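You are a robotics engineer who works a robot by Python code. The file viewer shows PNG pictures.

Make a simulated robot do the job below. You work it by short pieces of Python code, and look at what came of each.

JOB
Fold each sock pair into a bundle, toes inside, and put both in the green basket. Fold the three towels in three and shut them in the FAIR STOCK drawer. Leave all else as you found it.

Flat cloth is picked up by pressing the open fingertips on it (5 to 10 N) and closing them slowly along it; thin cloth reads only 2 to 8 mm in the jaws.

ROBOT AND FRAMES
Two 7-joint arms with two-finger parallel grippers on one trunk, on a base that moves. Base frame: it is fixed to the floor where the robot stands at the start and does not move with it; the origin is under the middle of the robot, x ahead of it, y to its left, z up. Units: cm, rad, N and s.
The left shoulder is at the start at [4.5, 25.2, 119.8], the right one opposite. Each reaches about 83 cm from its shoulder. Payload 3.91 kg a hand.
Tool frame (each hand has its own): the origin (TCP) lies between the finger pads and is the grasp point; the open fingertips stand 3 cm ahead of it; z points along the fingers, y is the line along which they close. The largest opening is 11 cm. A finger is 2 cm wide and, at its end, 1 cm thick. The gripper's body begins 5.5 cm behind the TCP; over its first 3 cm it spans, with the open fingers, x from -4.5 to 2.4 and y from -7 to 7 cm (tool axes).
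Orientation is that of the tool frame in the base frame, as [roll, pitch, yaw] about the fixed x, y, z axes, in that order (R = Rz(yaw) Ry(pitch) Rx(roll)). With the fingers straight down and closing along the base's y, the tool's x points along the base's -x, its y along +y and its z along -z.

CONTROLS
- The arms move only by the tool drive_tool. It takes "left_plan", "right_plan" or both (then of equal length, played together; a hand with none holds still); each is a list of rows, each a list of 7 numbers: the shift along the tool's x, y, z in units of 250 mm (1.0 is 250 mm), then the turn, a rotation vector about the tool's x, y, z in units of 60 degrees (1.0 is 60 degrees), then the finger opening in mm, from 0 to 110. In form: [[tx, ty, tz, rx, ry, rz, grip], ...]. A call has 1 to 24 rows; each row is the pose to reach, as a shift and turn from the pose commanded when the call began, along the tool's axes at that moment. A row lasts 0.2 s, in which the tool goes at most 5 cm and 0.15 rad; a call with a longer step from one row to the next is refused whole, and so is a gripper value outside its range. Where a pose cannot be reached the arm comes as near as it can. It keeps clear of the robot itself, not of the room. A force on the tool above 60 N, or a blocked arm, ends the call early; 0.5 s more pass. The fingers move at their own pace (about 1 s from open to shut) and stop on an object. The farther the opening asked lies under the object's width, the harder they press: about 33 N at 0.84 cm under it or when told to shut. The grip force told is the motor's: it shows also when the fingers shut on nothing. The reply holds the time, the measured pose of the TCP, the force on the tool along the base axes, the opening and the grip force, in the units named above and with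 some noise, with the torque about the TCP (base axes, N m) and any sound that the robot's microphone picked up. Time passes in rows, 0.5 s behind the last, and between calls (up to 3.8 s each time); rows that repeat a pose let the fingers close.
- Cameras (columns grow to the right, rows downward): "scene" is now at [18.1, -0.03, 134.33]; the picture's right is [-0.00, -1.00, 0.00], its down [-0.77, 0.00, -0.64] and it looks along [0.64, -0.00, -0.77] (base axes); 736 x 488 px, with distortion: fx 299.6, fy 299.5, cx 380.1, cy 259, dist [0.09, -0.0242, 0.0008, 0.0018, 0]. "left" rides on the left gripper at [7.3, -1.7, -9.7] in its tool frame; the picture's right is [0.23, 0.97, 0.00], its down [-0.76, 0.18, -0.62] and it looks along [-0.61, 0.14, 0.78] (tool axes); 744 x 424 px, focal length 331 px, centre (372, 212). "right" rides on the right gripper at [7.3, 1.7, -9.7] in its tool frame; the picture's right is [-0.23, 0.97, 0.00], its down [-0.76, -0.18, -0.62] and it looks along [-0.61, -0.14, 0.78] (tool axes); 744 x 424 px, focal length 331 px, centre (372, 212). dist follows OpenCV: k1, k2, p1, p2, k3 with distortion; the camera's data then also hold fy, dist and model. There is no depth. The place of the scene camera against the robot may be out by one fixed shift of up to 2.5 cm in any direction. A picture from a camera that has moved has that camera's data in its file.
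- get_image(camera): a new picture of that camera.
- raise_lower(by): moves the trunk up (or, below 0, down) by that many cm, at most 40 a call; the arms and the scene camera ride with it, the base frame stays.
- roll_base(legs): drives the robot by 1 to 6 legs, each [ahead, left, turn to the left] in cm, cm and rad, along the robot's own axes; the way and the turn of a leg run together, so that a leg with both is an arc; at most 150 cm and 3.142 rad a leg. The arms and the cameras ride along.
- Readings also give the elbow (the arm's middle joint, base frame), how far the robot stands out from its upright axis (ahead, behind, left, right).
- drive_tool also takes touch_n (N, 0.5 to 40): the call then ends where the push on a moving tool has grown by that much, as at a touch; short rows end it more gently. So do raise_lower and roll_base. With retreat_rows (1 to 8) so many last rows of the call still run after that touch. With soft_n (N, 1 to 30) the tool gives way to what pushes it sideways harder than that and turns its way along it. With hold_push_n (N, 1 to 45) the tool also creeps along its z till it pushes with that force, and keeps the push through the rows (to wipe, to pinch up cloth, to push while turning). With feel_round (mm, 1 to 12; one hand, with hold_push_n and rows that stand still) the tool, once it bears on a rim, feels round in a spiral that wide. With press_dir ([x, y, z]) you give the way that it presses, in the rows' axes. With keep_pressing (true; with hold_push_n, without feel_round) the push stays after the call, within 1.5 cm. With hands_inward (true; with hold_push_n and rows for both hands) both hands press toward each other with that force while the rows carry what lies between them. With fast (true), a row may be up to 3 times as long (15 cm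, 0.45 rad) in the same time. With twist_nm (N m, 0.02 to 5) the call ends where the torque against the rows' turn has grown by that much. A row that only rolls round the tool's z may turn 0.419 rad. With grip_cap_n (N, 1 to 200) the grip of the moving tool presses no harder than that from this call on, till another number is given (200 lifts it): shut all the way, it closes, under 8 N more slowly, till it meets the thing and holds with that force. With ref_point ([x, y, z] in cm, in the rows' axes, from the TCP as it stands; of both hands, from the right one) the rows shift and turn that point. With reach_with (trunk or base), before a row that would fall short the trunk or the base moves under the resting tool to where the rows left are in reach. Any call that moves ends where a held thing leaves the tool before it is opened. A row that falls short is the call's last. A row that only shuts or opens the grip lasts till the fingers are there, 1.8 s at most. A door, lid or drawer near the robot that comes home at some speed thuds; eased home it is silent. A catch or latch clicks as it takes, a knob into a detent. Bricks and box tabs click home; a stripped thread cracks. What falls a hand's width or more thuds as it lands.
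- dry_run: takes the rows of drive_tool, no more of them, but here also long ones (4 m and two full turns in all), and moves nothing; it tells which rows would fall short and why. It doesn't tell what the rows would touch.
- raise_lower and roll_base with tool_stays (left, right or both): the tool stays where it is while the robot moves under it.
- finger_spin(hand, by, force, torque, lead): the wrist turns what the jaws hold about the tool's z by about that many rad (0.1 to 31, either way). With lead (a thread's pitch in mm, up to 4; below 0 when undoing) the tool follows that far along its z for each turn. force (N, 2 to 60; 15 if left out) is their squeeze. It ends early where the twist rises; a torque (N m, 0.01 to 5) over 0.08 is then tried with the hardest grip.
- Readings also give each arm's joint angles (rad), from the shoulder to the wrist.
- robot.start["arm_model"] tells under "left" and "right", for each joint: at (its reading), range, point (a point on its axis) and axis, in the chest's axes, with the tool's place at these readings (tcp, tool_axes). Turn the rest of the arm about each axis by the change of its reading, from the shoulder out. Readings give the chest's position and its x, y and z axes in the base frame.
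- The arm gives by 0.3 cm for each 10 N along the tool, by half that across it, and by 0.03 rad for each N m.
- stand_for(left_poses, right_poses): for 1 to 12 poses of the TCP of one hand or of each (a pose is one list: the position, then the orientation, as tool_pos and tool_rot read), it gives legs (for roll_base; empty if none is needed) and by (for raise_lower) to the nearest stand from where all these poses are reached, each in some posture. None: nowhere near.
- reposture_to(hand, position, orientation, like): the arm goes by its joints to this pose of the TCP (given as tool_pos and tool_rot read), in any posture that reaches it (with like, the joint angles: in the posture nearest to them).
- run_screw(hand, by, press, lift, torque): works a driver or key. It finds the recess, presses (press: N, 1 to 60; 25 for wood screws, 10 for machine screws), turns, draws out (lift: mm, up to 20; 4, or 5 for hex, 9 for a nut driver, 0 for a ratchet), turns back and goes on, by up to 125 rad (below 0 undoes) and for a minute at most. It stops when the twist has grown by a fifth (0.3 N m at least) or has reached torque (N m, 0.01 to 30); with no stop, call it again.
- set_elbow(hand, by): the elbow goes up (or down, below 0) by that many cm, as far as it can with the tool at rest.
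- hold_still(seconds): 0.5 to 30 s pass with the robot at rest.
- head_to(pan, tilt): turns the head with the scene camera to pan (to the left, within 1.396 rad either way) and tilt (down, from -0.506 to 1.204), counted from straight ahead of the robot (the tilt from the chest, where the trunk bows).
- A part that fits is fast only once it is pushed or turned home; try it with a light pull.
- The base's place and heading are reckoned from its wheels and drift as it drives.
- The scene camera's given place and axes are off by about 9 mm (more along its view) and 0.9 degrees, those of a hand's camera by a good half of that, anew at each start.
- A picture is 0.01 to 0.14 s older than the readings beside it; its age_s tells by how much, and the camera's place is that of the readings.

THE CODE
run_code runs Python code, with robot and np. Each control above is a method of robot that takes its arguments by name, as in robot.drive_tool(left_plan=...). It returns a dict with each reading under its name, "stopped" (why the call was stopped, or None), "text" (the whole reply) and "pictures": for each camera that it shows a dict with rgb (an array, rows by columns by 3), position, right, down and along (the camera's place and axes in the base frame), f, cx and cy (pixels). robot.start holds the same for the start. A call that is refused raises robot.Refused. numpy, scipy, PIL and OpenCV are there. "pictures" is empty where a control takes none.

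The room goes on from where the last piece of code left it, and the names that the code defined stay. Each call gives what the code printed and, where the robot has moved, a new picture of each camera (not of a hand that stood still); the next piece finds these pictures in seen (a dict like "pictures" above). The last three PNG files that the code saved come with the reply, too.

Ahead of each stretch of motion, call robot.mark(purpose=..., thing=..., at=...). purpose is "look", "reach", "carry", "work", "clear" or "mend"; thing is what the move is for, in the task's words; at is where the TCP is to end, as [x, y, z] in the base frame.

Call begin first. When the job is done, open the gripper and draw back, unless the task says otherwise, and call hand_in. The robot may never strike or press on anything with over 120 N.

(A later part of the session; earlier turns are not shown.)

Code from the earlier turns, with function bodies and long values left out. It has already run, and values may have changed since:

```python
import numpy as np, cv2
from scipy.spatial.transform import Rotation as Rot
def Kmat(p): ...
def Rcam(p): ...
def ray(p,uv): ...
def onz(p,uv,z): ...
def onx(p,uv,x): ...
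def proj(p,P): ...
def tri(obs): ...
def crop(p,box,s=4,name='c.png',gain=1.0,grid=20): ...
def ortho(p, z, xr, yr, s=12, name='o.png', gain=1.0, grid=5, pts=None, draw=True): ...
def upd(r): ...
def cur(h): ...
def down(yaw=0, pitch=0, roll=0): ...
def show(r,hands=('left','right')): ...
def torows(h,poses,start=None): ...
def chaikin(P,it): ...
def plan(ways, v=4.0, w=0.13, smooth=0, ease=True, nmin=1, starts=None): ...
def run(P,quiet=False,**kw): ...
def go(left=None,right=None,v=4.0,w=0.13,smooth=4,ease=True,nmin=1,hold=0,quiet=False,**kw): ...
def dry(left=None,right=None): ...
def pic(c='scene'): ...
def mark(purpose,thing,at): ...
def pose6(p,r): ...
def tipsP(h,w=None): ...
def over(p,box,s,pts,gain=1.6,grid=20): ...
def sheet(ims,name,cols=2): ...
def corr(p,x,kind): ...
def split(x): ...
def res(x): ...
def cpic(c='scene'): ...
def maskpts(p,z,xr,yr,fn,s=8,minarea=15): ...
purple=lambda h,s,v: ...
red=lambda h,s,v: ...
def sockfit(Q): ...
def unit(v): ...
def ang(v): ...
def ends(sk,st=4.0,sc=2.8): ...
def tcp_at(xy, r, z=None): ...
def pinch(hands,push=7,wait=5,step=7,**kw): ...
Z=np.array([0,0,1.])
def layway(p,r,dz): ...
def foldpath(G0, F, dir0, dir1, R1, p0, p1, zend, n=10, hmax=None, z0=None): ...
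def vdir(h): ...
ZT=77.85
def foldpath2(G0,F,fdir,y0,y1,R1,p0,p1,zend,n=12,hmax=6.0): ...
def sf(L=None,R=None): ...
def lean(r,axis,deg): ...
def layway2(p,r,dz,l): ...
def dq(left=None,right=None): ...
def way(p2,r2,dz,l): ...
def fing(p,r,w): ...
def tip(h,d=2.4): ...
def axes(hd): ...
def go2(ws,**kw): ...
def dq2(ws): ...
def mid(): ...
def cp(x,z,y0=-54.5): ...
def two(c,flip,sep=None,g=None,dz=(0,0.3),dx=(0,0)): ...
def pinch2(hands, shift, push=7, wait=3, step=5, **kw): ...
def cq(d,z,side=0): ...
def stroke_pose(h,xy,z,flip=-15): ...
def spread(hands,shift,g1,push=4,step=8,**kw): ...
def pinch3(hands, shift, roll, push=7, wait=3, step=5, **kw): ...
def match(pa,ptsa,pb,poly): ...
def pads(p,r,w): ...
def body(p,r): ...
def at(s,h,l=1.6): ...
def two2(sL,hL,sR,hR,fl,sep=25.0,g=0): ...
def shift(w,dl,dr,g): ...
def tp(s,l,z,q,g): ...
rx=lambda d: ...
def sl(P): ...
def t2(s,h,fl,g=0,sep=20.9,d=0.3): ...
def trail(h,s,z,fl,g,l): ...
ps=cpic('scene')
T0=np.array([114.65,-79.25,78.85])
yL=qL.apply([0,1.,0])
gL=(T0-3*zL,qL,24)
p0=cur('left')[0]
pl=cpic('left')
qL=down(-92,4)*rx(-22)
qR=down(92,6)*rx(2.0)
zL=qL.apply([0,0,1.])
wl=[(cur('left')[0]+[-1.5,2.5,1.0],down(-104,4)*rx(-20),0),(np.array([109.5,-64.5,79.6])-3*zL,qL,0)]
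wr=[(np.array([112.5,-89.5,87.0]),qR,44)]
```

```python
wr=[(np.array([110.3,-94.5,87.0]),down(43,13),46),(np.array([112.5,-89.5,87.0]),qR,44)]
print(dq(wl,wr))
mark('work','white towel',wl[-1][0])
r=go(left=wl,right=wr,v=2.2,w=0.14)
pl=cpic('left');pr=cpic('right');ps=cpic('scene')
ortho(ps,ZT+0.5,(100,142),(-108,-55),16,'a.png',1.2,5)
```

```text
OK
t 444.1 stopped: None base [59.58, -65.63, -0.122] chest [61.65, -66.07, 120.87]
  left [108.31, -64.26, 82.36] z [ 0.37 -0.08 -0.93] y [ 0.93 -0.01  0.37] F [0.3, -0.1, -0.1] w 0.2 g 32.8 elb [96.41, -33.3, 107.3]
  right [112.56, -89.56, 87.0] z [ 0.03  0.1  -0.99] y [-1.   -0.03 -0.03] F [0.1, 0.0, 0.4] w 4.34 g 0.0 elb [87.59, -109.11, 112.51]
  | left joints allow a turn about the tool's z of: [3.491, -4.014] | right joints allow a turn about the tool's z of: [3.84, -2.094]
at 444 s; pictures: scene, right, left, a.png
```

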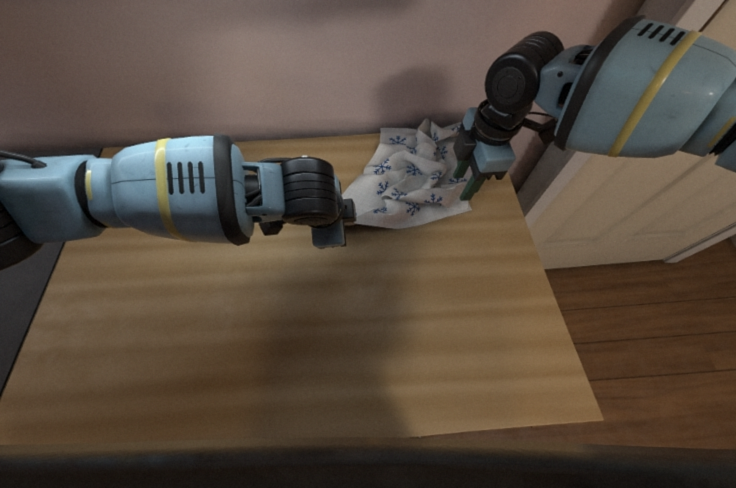

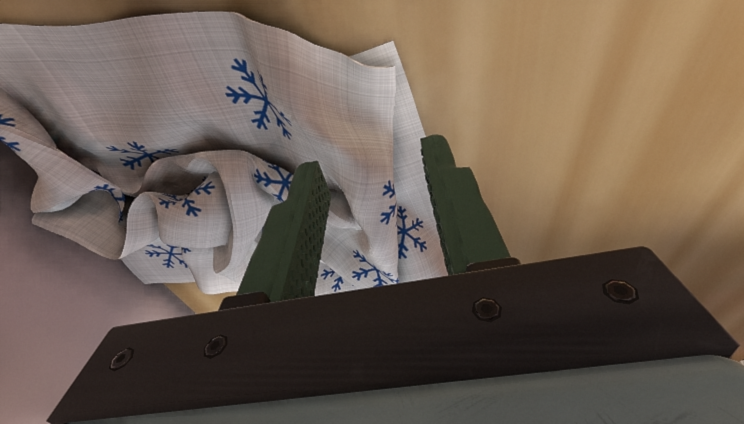

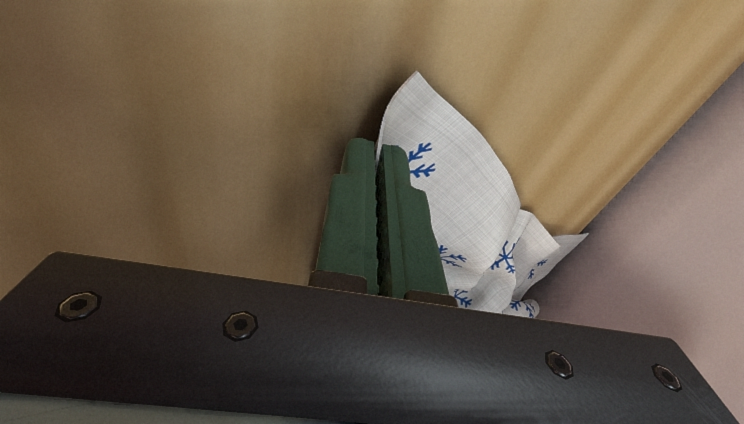

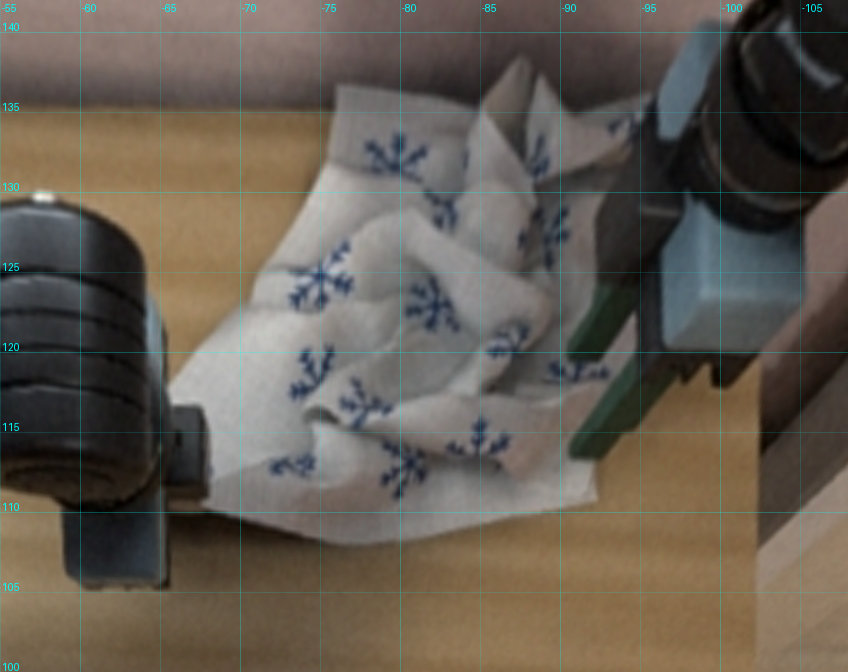

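```python
sheet([crop(pr,(280,20,480,300),3,'t.bmp',1.5,20),crop(ps,(370,170,480,240),7,'t.bmp',1.6,10)],'a.png',2)
print('hem',onz(pr,[(393,41),(405,75),(417,110),(428,180),(440,240),(447,275)],ZT+.15).round(1))
for z in (78.2,79,79.5,80): print(z,onz(pr,[(395,67),(394,120),(394,170),(396,220),(397,270)],z).round(1).tolist())
print('flake',onz(pr,[(403,232)],ZT+.15).round(1))
```

```text
hem [[111.1 -92.3  78. ]
 [110.7 -90.5  78. ]
 [110.3 -88.3  78. ]
 [110.1 -83.   78. ]
 [109.6 -76.5  78. ]
 [109.2 -71.3  78. ]]
78.2 [[111.2, -91.1, 78.2], [111.7, -88.1, 78.2], [112.2, -84.5, 78.2], [112.8, -79.7, 78.2], [113.6, -73.3, 78.2]]
79 [[111.2, -91.4, 79.0], [111.7, -88.5, 79.0], [112.2, -85.1, 79.0], [112.7, -80.5, 79.0], [113.5, -74.4, 79.0]]
79.5 [[111.2, -91.6, 79.5], [111.6, -88.8, 79.5], [112.1, -85.5, 79.5], [112.6, -81.1, 79.5], [113.4, -75.1, 79.5]]
80 [[111.2, -91.8, 80.0], [111.6, -89.1, 80.0], [112.1, -85.8, 80.0], [112.6, -81.6, 80.0], [113.4, -75.8, 80.0]]
flake [[112.5 -78.   78. ]]
at 444 s; pictures: a.png
```

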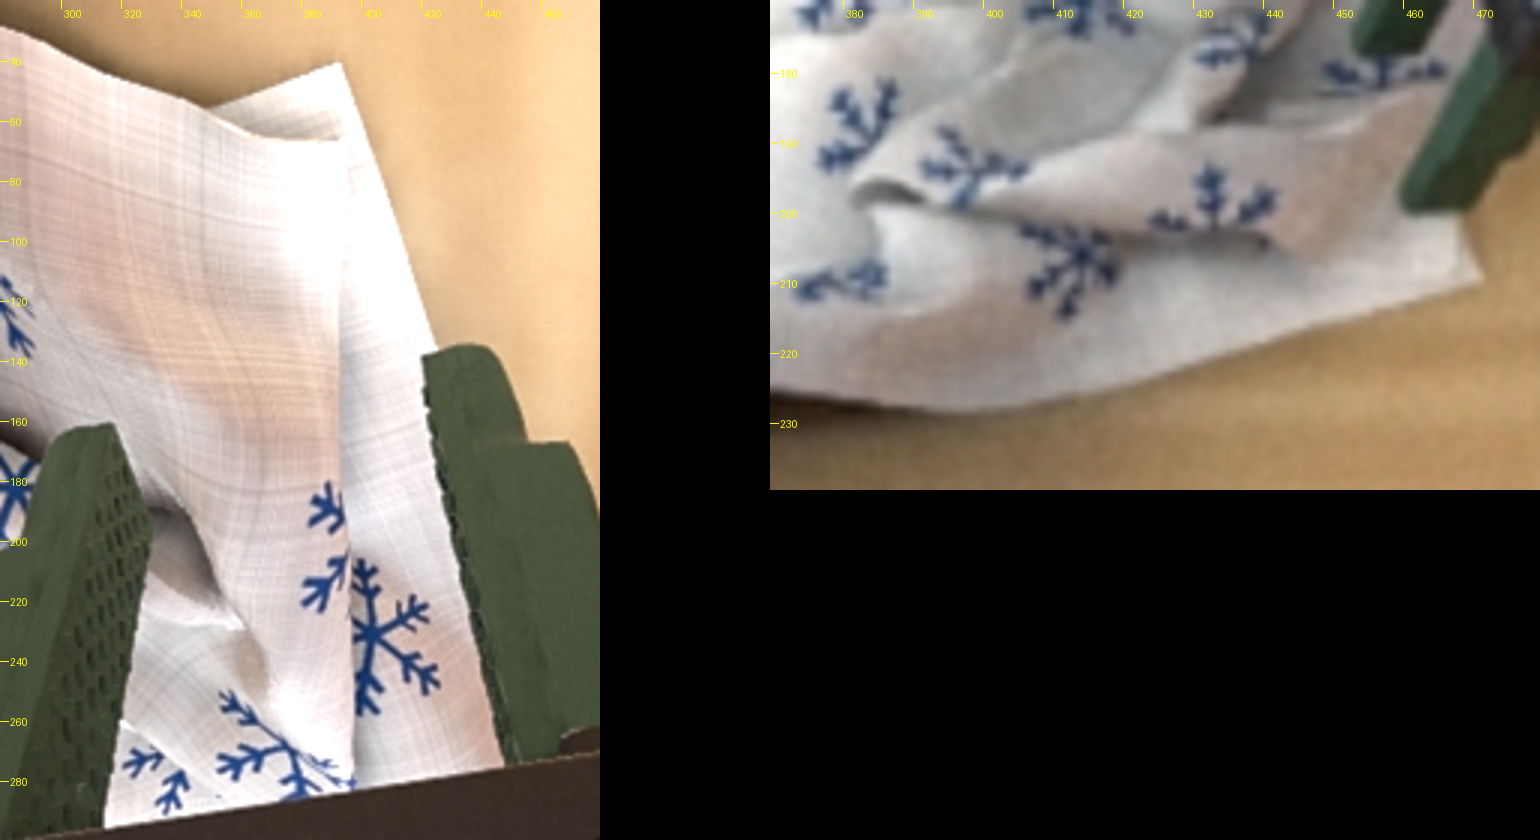

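```python
qR=down(94,5)*rx(0.0)
g=tcp_at((109.85,-86.5),qR,ZT+0.75)
mark('reach','white towel right corner',g)
r=go(right=[(g+Z*2.5,qR,18),(g,qR,15)],v=2.0,quiet=True)
pr=cpic('right'); over(pr,(280,40,490,260),4,[],gain=1.4).save('a.png'); show(r)
```

```text
t 445.6 stopped: None base [59.58, -65.63, -0.12] chest [61.7, -66.07, 120.75]
  left [108.38, -64.28, 82.4] z [ 0.37 -0.08 -0.93] y [ 0.93 -0.01  0.37] F [0.3, 0.0, -0.2] w 0.2 g 32.5 elb [96.51, -33.31, 107.3]
  right [109.82, -86.7, 81.62] z [ 0.    0.09 -1.  ] y [-1.   -0.06 -0.01] F [-0.1, -0.4, 0.4] w 1.62 g 0.1 elb [87.8, -107.81, 110.0]
  | right joints allow a turn about the tool's z of: [3.84, -2.094]
at 446 s; pictures: scene, right, a.png
```

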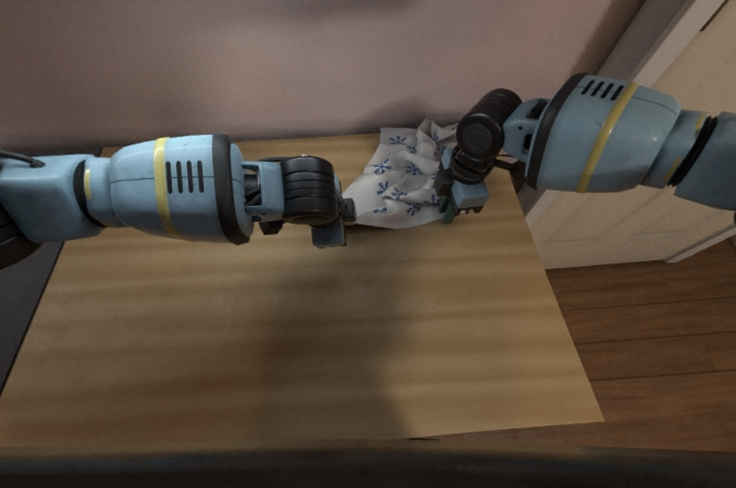

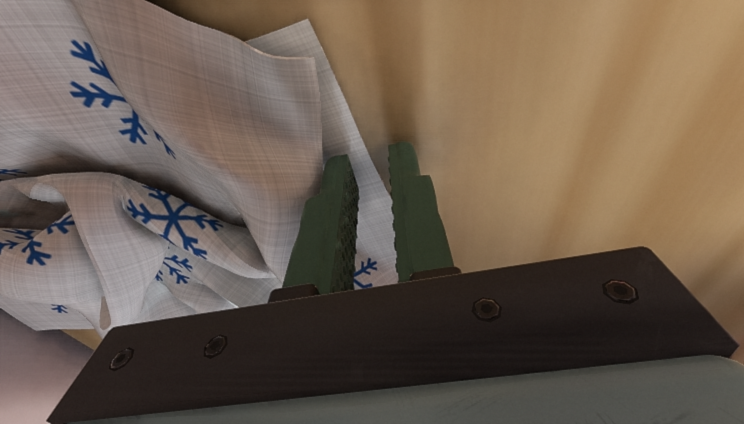

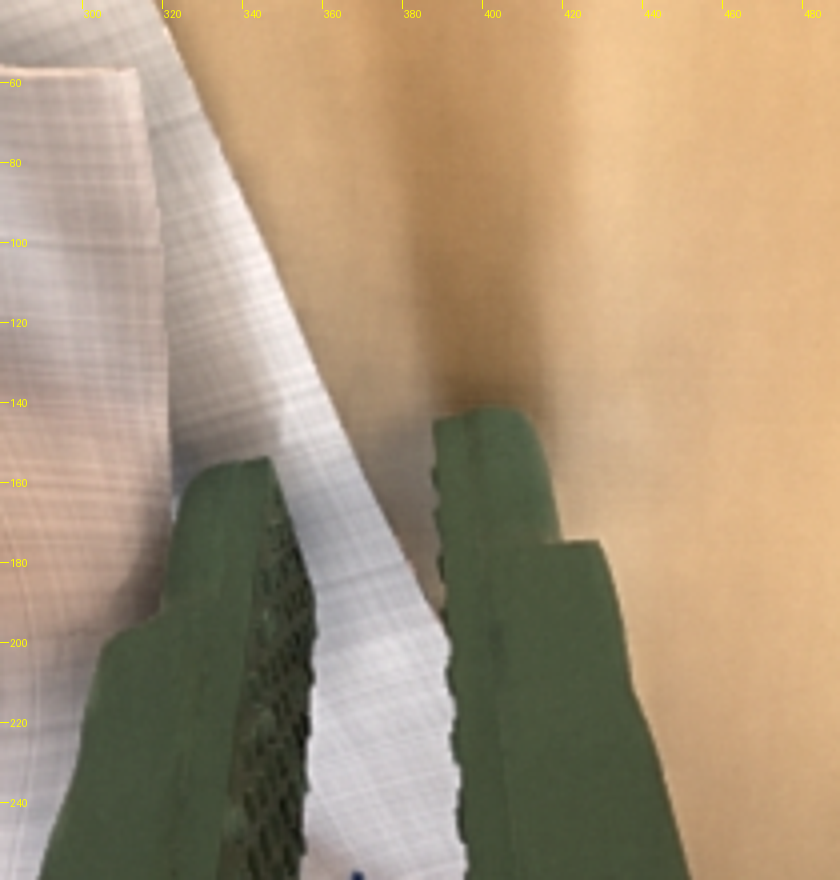

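```python
p0,q0=cur('right'); d=np.array([-6.5,1.2,0]); 
rows=[(p0,q0,15.)]*3+[(p0+d*f,Rot.from_rotvec([0,0,np.radians(-12*f)])*q0,15.) for f in(0.1,0.3,0.55,0.8,1.0)]
mark('work','white towel hem',p0+d)
r=run({'right':rows},hold_push_n=5)
pr=cpic('right');ps=cpic('scene')
```

```text
t 447.6 stopped: None base [59.58, -65.63, -0.12] chest [61.68, -66.07, 120.75]
  right [103.43, -85.45, 81.38] z [ 0.02  0.09 -1.  ] y [-0.99  0.14 -0.01] F [1.0, -0.2, 4.2] w 1.65 g 0.2 elb [85.39, -110.81, 109.29]
  | right joints allow a turn about the tool's z of: [4.363, -2.618]
at 448 s; pictures: scene, right
```

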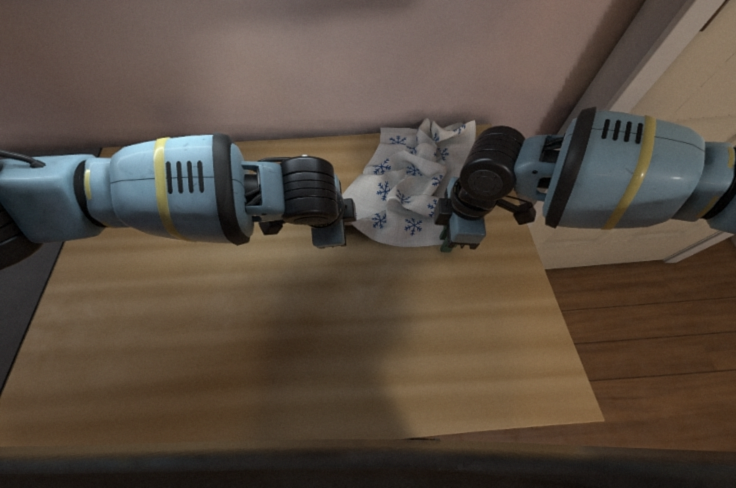

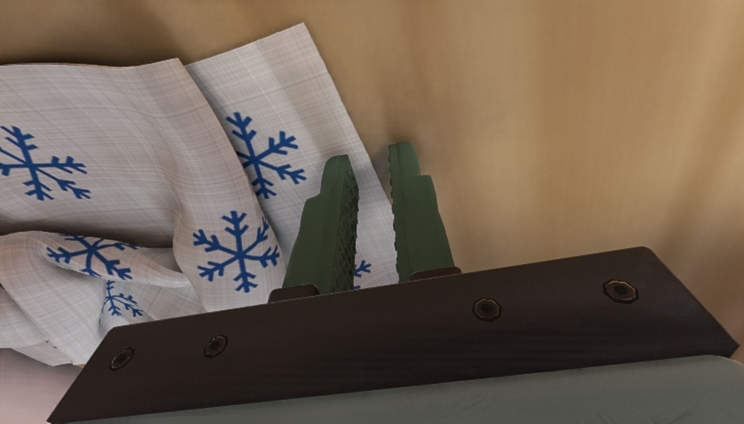

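```python
print('hem',onz(pr,[(303,22),(330,80),(358,138),(385,190)],ZT+.15).round(1))
for z in (78.3,79,80): print(z,onz(pr,[(180,60),(215,120),(245,175),(275,235)],z).round(1).tolist())
q0=cur('right')[1]; u=-q0.apply([0,1,0]); u[2]=0; u=unit(u); print(u)
qR=q0*rx(1.6)
print(qR.as_matrix()[:,1])
t0=tip('right',3.0); c=t0+u*1.55+np.array([-0.05,-0.3,0])
gR=tcp_at(c,qR,ZT+0.7)
over(pr,(200,40,460,260),4,proj(pr,np.array(pads(gR-Z*0.6,qR,4.3))),gain=1.4).save('a.png')
```

```text
hem [[103.7 -91.2  78. ]
 [103.7 -89.2  78. ]
 [103.7 -86.6  78. ]
 [103.6 -83.4  78. ]]
78.3 [[108.1, -91.8, 78.3], [108.5, -89.6, 78.3], [109.1, -86.9, 78.3], [110.0, -83.0, 78.3]]
79 [[107.7, -91.9, 79.0], [108.0, -89.8, 79.0], [108.6, -87.3, 79.0], [109.5, -83.6, 79.0]]
80 [[107.0, -92.0, 80.0], [107.4, -90.1, 80.0], [107.9, -87.8, 80.0], [108.7, -84.4, 80.0]]
[ 0.99 -0.14  0.  ]
[-0.99  0.15 -0.04]
at 448 s; pictures: a.png
```

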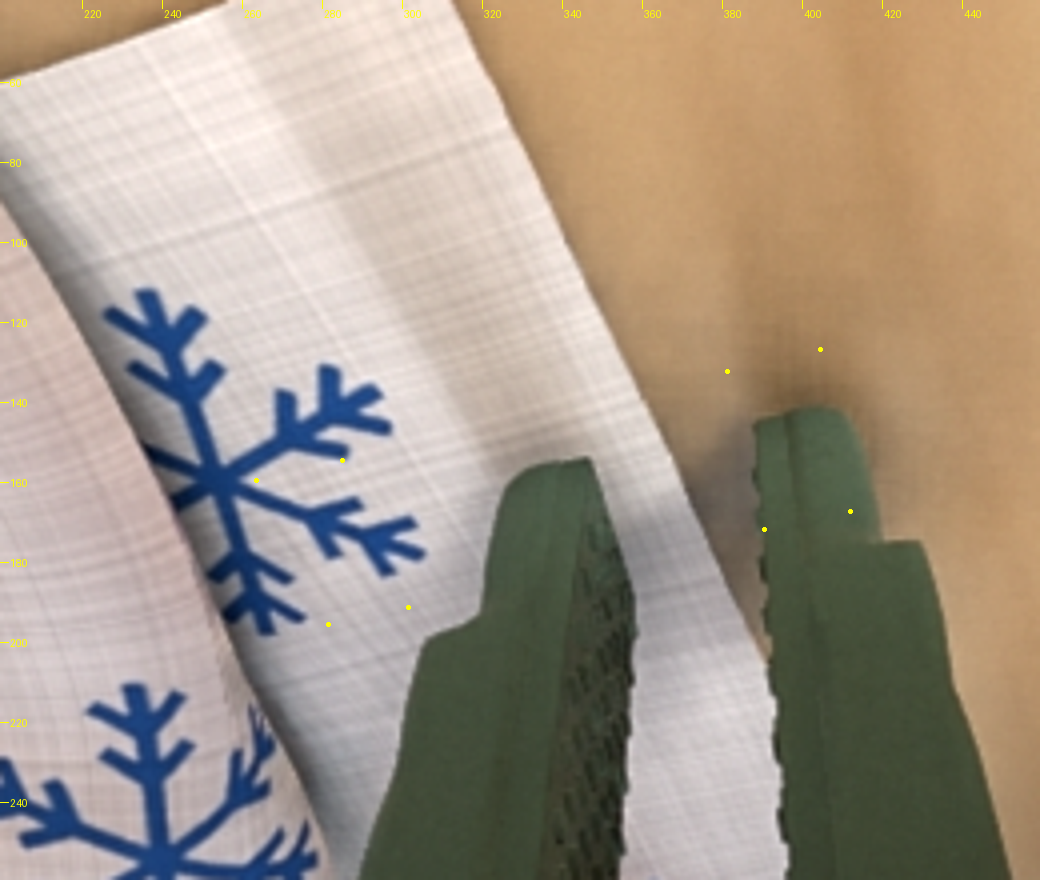

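```python
qR=down(89,5)*rx(2.2)
gR=tcp_at((105.25,-85.7),qR,ZT+0.75); p0,q0=cur('right')
mark('reach','white towel right corner',gR)
r=run({'right':[(p0+Z*0.9,q0,15.),(p0*0.6+gR*0.4+Z*1.1,down(85,5)*rx(1),28.),(gR+Z*0.7,qR,42.),(gR+Z*0.3,qR,42.),(gR,qR,42.)]},quiet=True)
mark('work','white towel right corner',gR)
r=pinch3(['right'],{'right':np.array([2.0,0,0])},{'right':3},push=8,wait=3,step=6)
pr=cpic('right'); over(pr,(240,20,500,260),4,[],gain=1.4).save('a.png')
```

```text
t 451.2 stopped: None base [59.57, -65.63, -0.12] chest [61.62, -66.06, 120.75]
  right [106.75, -85.88, 81.34] z [ 0.09  0.09 -0.99] y [-1.    0.03 -0.08] F [-3.6, 0.6, 7.1] w 0.5 g 5.8 elb [86.1, -109.89, 109.3]
  | right joints allow a turn about the tool's z of: [4.538, -2.443]
at 451 s; pictures: scene, right, a.png
```

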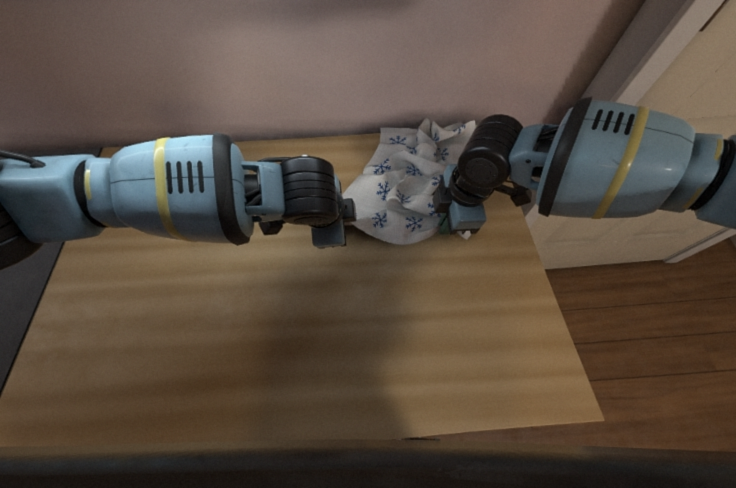

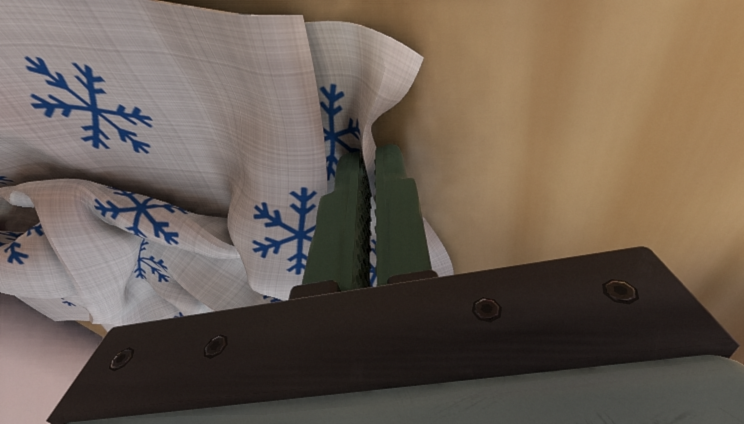

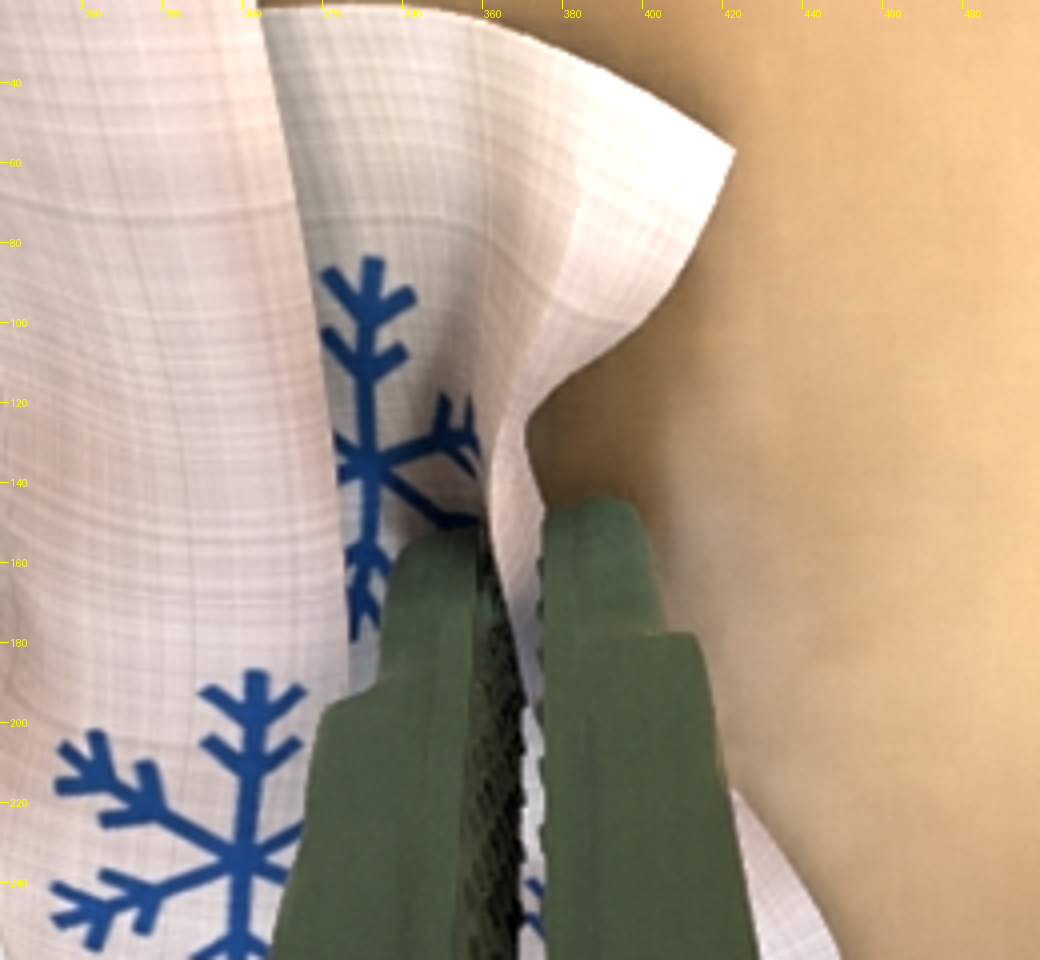

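```python
fw,lf=axes(-10.0)
Q0={'left':down(-100,4),'right':down(80,4)}; SEP=22.0
p0,q0=cur('right')
ws=[two([106.5,-75,83],-10,21.5,0),two([101.5,-74,92],-3,21.8,0),two([94,-72.5,102],10,22,0)]
ws2=[two([87,-71.5,97],22,22,0),two([81,-70.5,92],32,22,0),two([77,-70,88.5],38,22,0)]
print(dq2(ws+ws2),dq2(ws+ws2+[two([99,-74,80.5],42,22,0)]))
mark('carry','white towel',[94,-72.5,104])
r=run({'right':[(p0+Z*0.5,q0,0.),(p0+Z*0.9,q0,0.)]})
r=go2(ws,v=3.2)
pl=cpic('left');pr=cpic('right');ps=cpic('scene')
ortho(ps,ZT+0.1,(85,140),(-108,-52),16,'a.png',1.3,5)
```

```text
OK OK
t 452.1 stopped: None base [59.58, -65.63, -0.12] chest [61.7, -66.08, 120.76]
  right [106.85, -85.92, 81.91] z [ 0.09  0.08 -0.99] y [-1.    0.03 -0.08] F [0.1, 0.0, 0.3] w 0.25 g 32.7 elb [86.1, -110.1, 109.58]
  | right joints allow a turn about the tool's z of: [4.538, -2.443]
t 454.8 stopped: None base [59.58, -65.63, -0.12] chest [61.69, -66.09, 120.78]
  left [96.22, -61.48, 104.3] z [-0.18 -0.04 -0.98] y [ 0.97 -0.17 -0.17] F [0.4, 0.0, -0.3] w 0.2 g 32.9 elb [98.1, -30.3, 118.21]
  right [92.48, -83.63, 104.66] z [-0.16  0.1  -0.98] y [-0.97  0.17  0.17] F [-0.2, 0.1, -0.1] w 0.25 g 32.3 elb [84.8, -114.2, 119.41]
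  | left joints allow a turn about the tool's z of: [2.793, -3.142] | right joints allow a turn about the tool's z of: [3.142, -2.967]
at 455 s; pictures: scene, right, left, a.png
```

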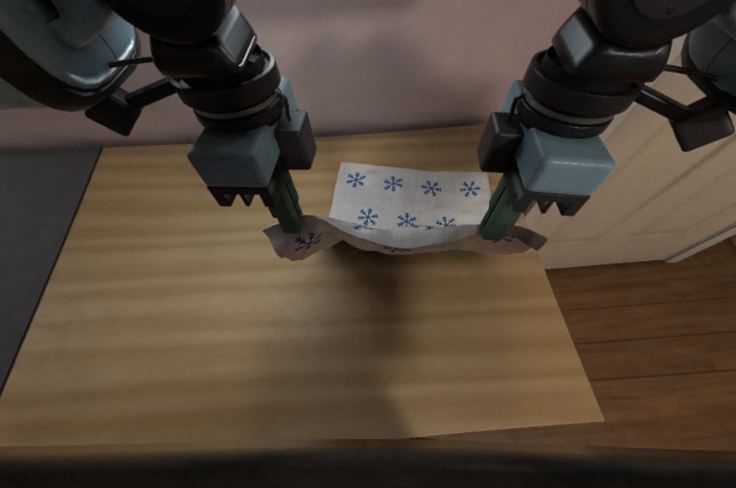

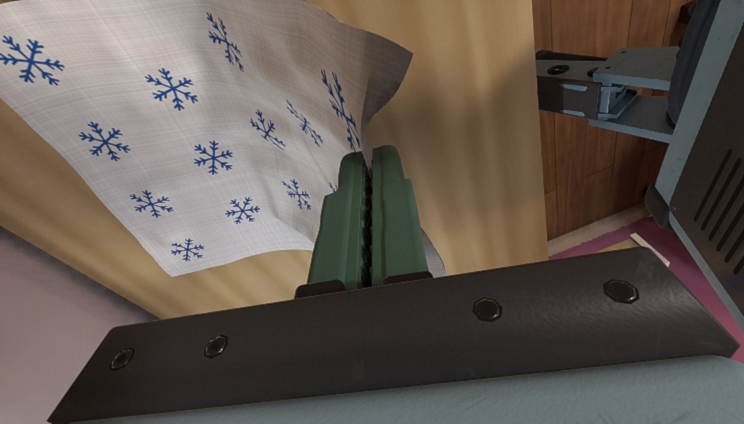

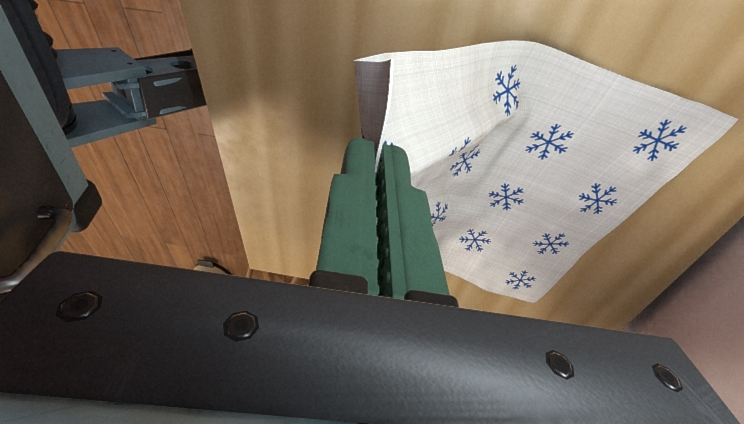

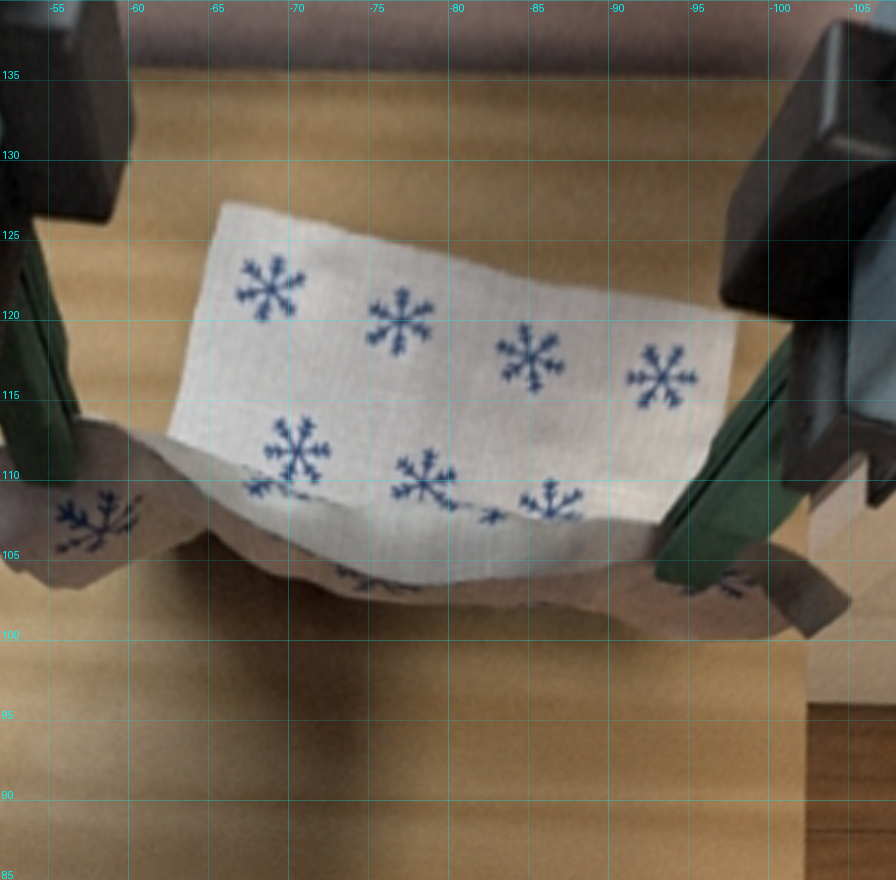

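```python
fw,lf=axes(-12.0)
Q0={'left':down(-102,4),'right':down(78,4)}; SEP=22.3
ws2=[two([87,-73,97],22,SEP,0,dx=(-.3,.3)),two([81.3,-72.3,92],32,SEP,0,dx=(-.6,.6)),two([77.5,-71.6,88.5],38,SEP,0,dx=(-.7,.7))]
print(dq2(ws2))
mark('work','white towel',[77.5,-71.6,90])
r=go2(ws2,v=2.5)
pl=cpic('left');pr=cpic('right');ps=cpic('scene')
ortho(ps,ZT+0.1,(70,130),(-105,-45),15,'a.png',1.3,5)
```

```text
OK
t 457.8 stopped: None base [59.58, -65.63, -0.12] chest [61.65, -66.06, 120.86]
  left [80.54, -60.67, 90.36] z [-0.62  0.06 -0.78] y [ 0.77 -0.17 -0.62] F [0.4, 0.3, 0.1] w 0.2 g 33.4 elb [95.39, -31.1, 106.6]
  right [77.27, -83.12, 90.72] z [-0.59  0.19 -0.78] y [-0.77  0.16  0.62] F [-0.4, -0.4, -0.1] w 0.25 g 32.9 elb [79.9, -116.22, 109.4]
  | left joints allow a turn about the tool's z of: [2.967, -3.665] | right joints allow a turn about the tool's z of: [3.316, -2.967]
at 458 s; pictures: scene, right, left, a.png
```

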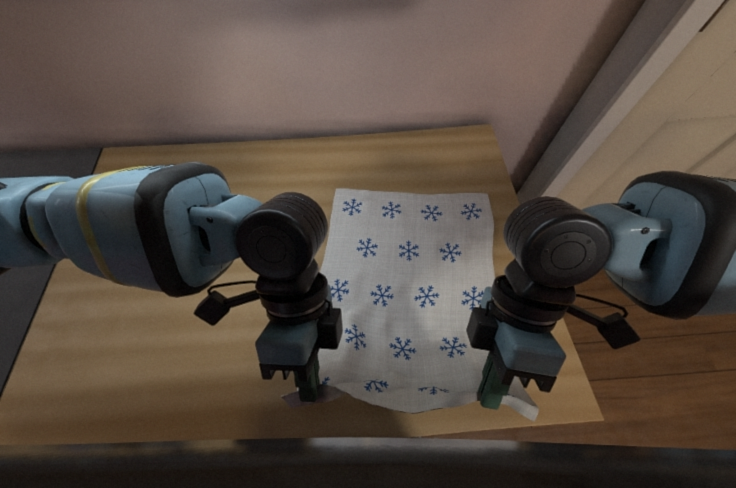

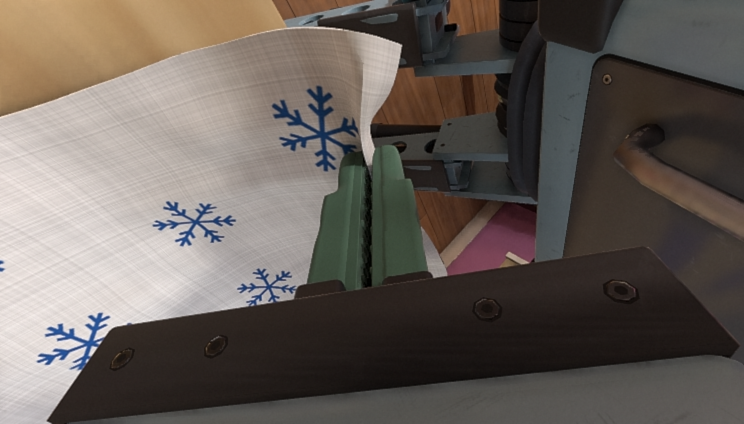

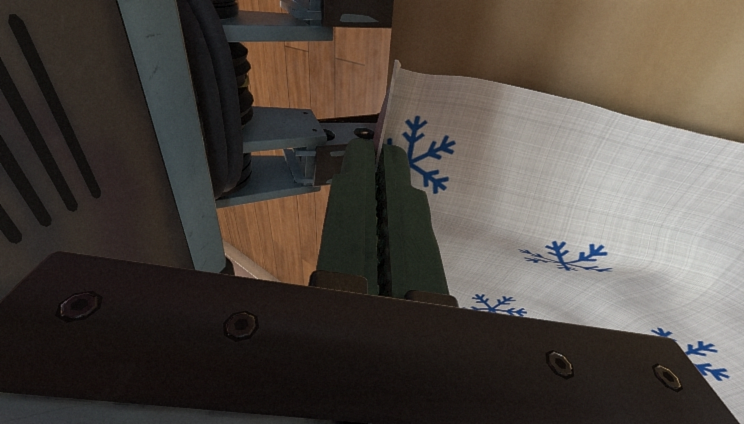

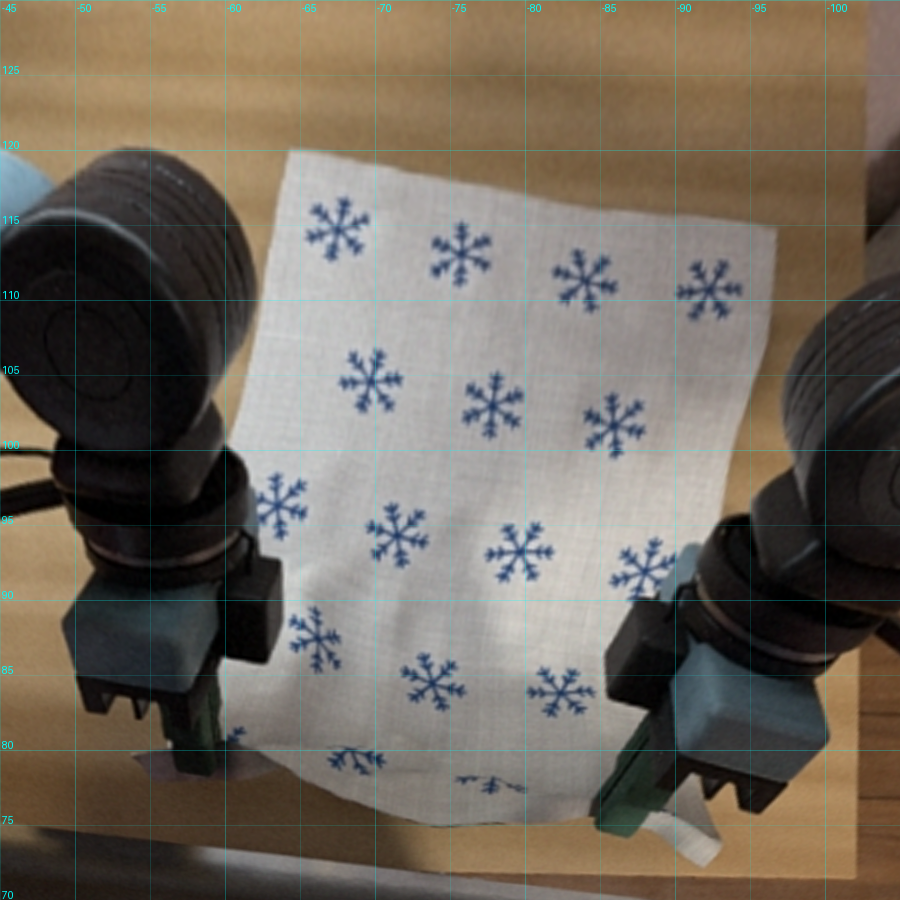

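```python
F=np.array([117.2,-80.5,ZT]); fw,lf=axes(-10.7)
print(sl([tip('left'),tip('right')]), sl(onz(ps,[(335,189),(488,193),(410,192),(326,240),(493,262)],ZT+.1)))
Q0={'left':down(-100.7,4),'right':down(79.3,4)}; SEP=22.6
def t3(s,h,fl,ds=0,dh=0,l=0.6): return two(at(s,h,l),fl,SEP,0,dz=(dh/2,0.3-dh/2),dx=(ds/2,-ds/2))
ws=[t3(36.5,10.8,38,-0.6,1.0),t3(31,11.3,39,0,1.3),t3(26,9.7,40,0.6,1.2),t3(22,5.8,41,1.2,0.6),t3(20.0,2.3,42,1.4,0)]
print(dq2(ws),[round(body(x[0],x[1])[:,2].min()-ZT,1) for x in ws[-1]])
mark('work','white towel first fold',at(20,4,0))
r=go2(ws,v=2.2)
pl=cpic('left');pr=cpic('right');ps=cpic('scene')
ortho(ps,ZT+0.5,(70,130),(-105,-45),15,'a.png',1.3,5)
```

```text
[[41.2, 12.5], [40.2, -9.8]] [[0.5, 16.5], [-0.6, -16.7], [0.1, 0.0], [13.4, 16.6], [15.9, -16.3]]
OK [np.float64(3.3), np.float64(3.6)]
t 461.1 stopped: None base [59.58, -65.63, -0.12] chest [61.63, -66.06, 120.87]
  left [102.05, -65.25, 81.97] z [-0.66  0.05 -0.75] y [ 0.73 -0.14 -0.66] F [0.2, 0.3, 0.1] w 0.2 g 32.3 elb [96.79, -43.2, 105.89]
  right [96.39, -87.57, 82.31] z [-0.64  0.19 -0.75] y [-0.73  0.14  0.66] F [0.1, -0.8, -0.5] w 0.25 g 33.0 elb [85.59, -109.0, 107.2]
  | left joints allow a turn about the tool's z of: [2.269, -3.84] | right joints allow a turn about the tool's z of: [4.014, -2.269]
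at 461 s; pictures: scene, right, left, a.png
```

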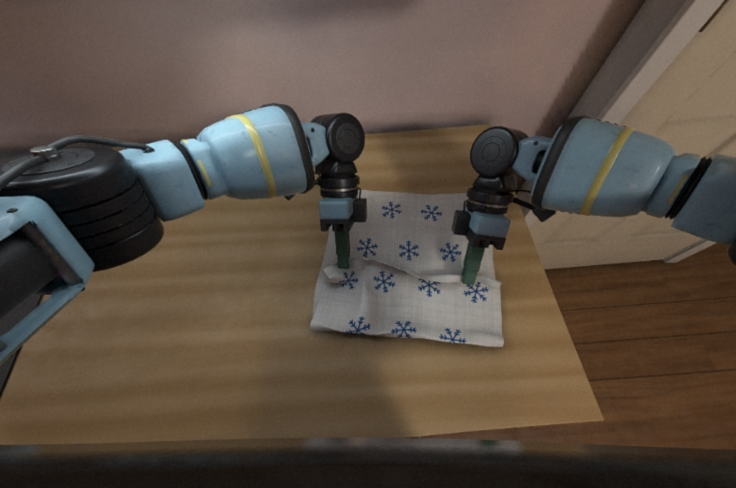

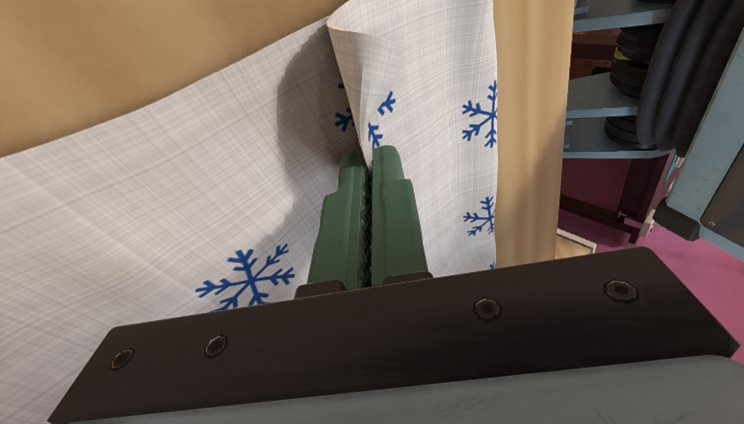

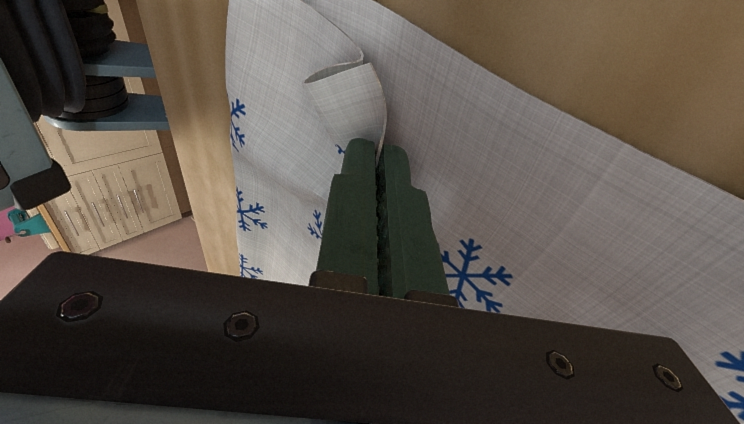

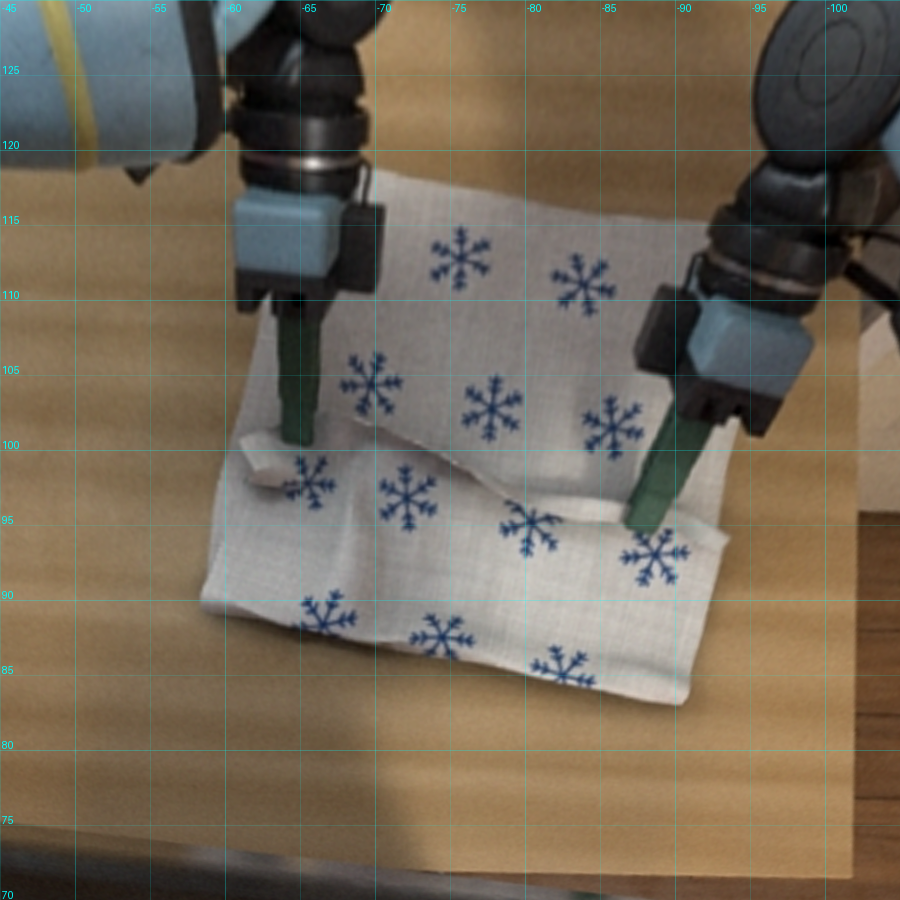

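```python
def trail2(h,s,z,fl,g,l,side):
    # side=+1: the finger toward +fw trails, -1: the finger toward the robot trails
    q=Rot.from_rotvec(lf*np.radians(fl))*Q0[h]; sg=(1 if h=='left' else -1)*side
    T=F-fw*s+lf*l+Z*(z+(0.35 if h=='right' else 0))
    return (T-q.apply([0,sg*g/20,3]),q,g)
print(sl([tip('left',3),tip('right',3)]))
rows=[(0,1.8,42,0,0.4),(0,2.0,41,14,0.7),(0.2,2.7,35,30,0.9),(0.8,3.0,27,46,1.0),(1.4,2.8,19,60,1.0),(1.8,2.3,11,70,1.0)]
P={'left':[trail2('left',19.3+s,z,fl,g,11.9+dl,-1) for s,z,fl,g,dl in rows],'right':[trail2('right',20.8+s,z,fl,g,-10.7,-1) for s,z,fl,g,dl in rows]}
print([round(np.array(fing(x[0],x[1],x[2]/10+2))[:,2].min()-ZT,2) for x in P['left']])
mark('clear','white towel first fold',at(18,5,0))
r=run(P)
pl=cpic('left');pr=cpic('right');ps=cpic('scene')
ortho(ps,ZT+0.5,(70,130),(-105,-45),15,'a.png',1.3,5)
```

```text
[[19.7, 12.0], [21.1, -10.6]]
[np.float64(1.08), np.float64(0.37), np.float64(0.35), np.float64(0.4), np.float64(0.46), np.float64(0.71)]
t 462.8 stopped: None base [59.58, -65.63, -0.12] chest [61.64, -66.06, 120.86]
  left [102.9, -64.43, 82.45] z [-0.2  -0.03 -0.98] y [ 0.96 -0.18 -0.19] F [0.4, 0.1, 0.0] w 6.94 g 0.1 elb [97.3, -35.42, 108.3]
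  right [96.91, -87.74, 82.69] z [-0.18  0.11 -0.98] y [-0.96  0.18  0.2 ] F [0.2, 0.0, 0.4] w 7.03 g 0.1 elb [82.91, -113.81, 109.8]
  | left joints allow a turn about the tool's z of: [2.443, -3.491] | right joints allow a turn about the tool's z of: [3.491, -2.618]
at 463 s; pictures: scene, right, left, a.png
```

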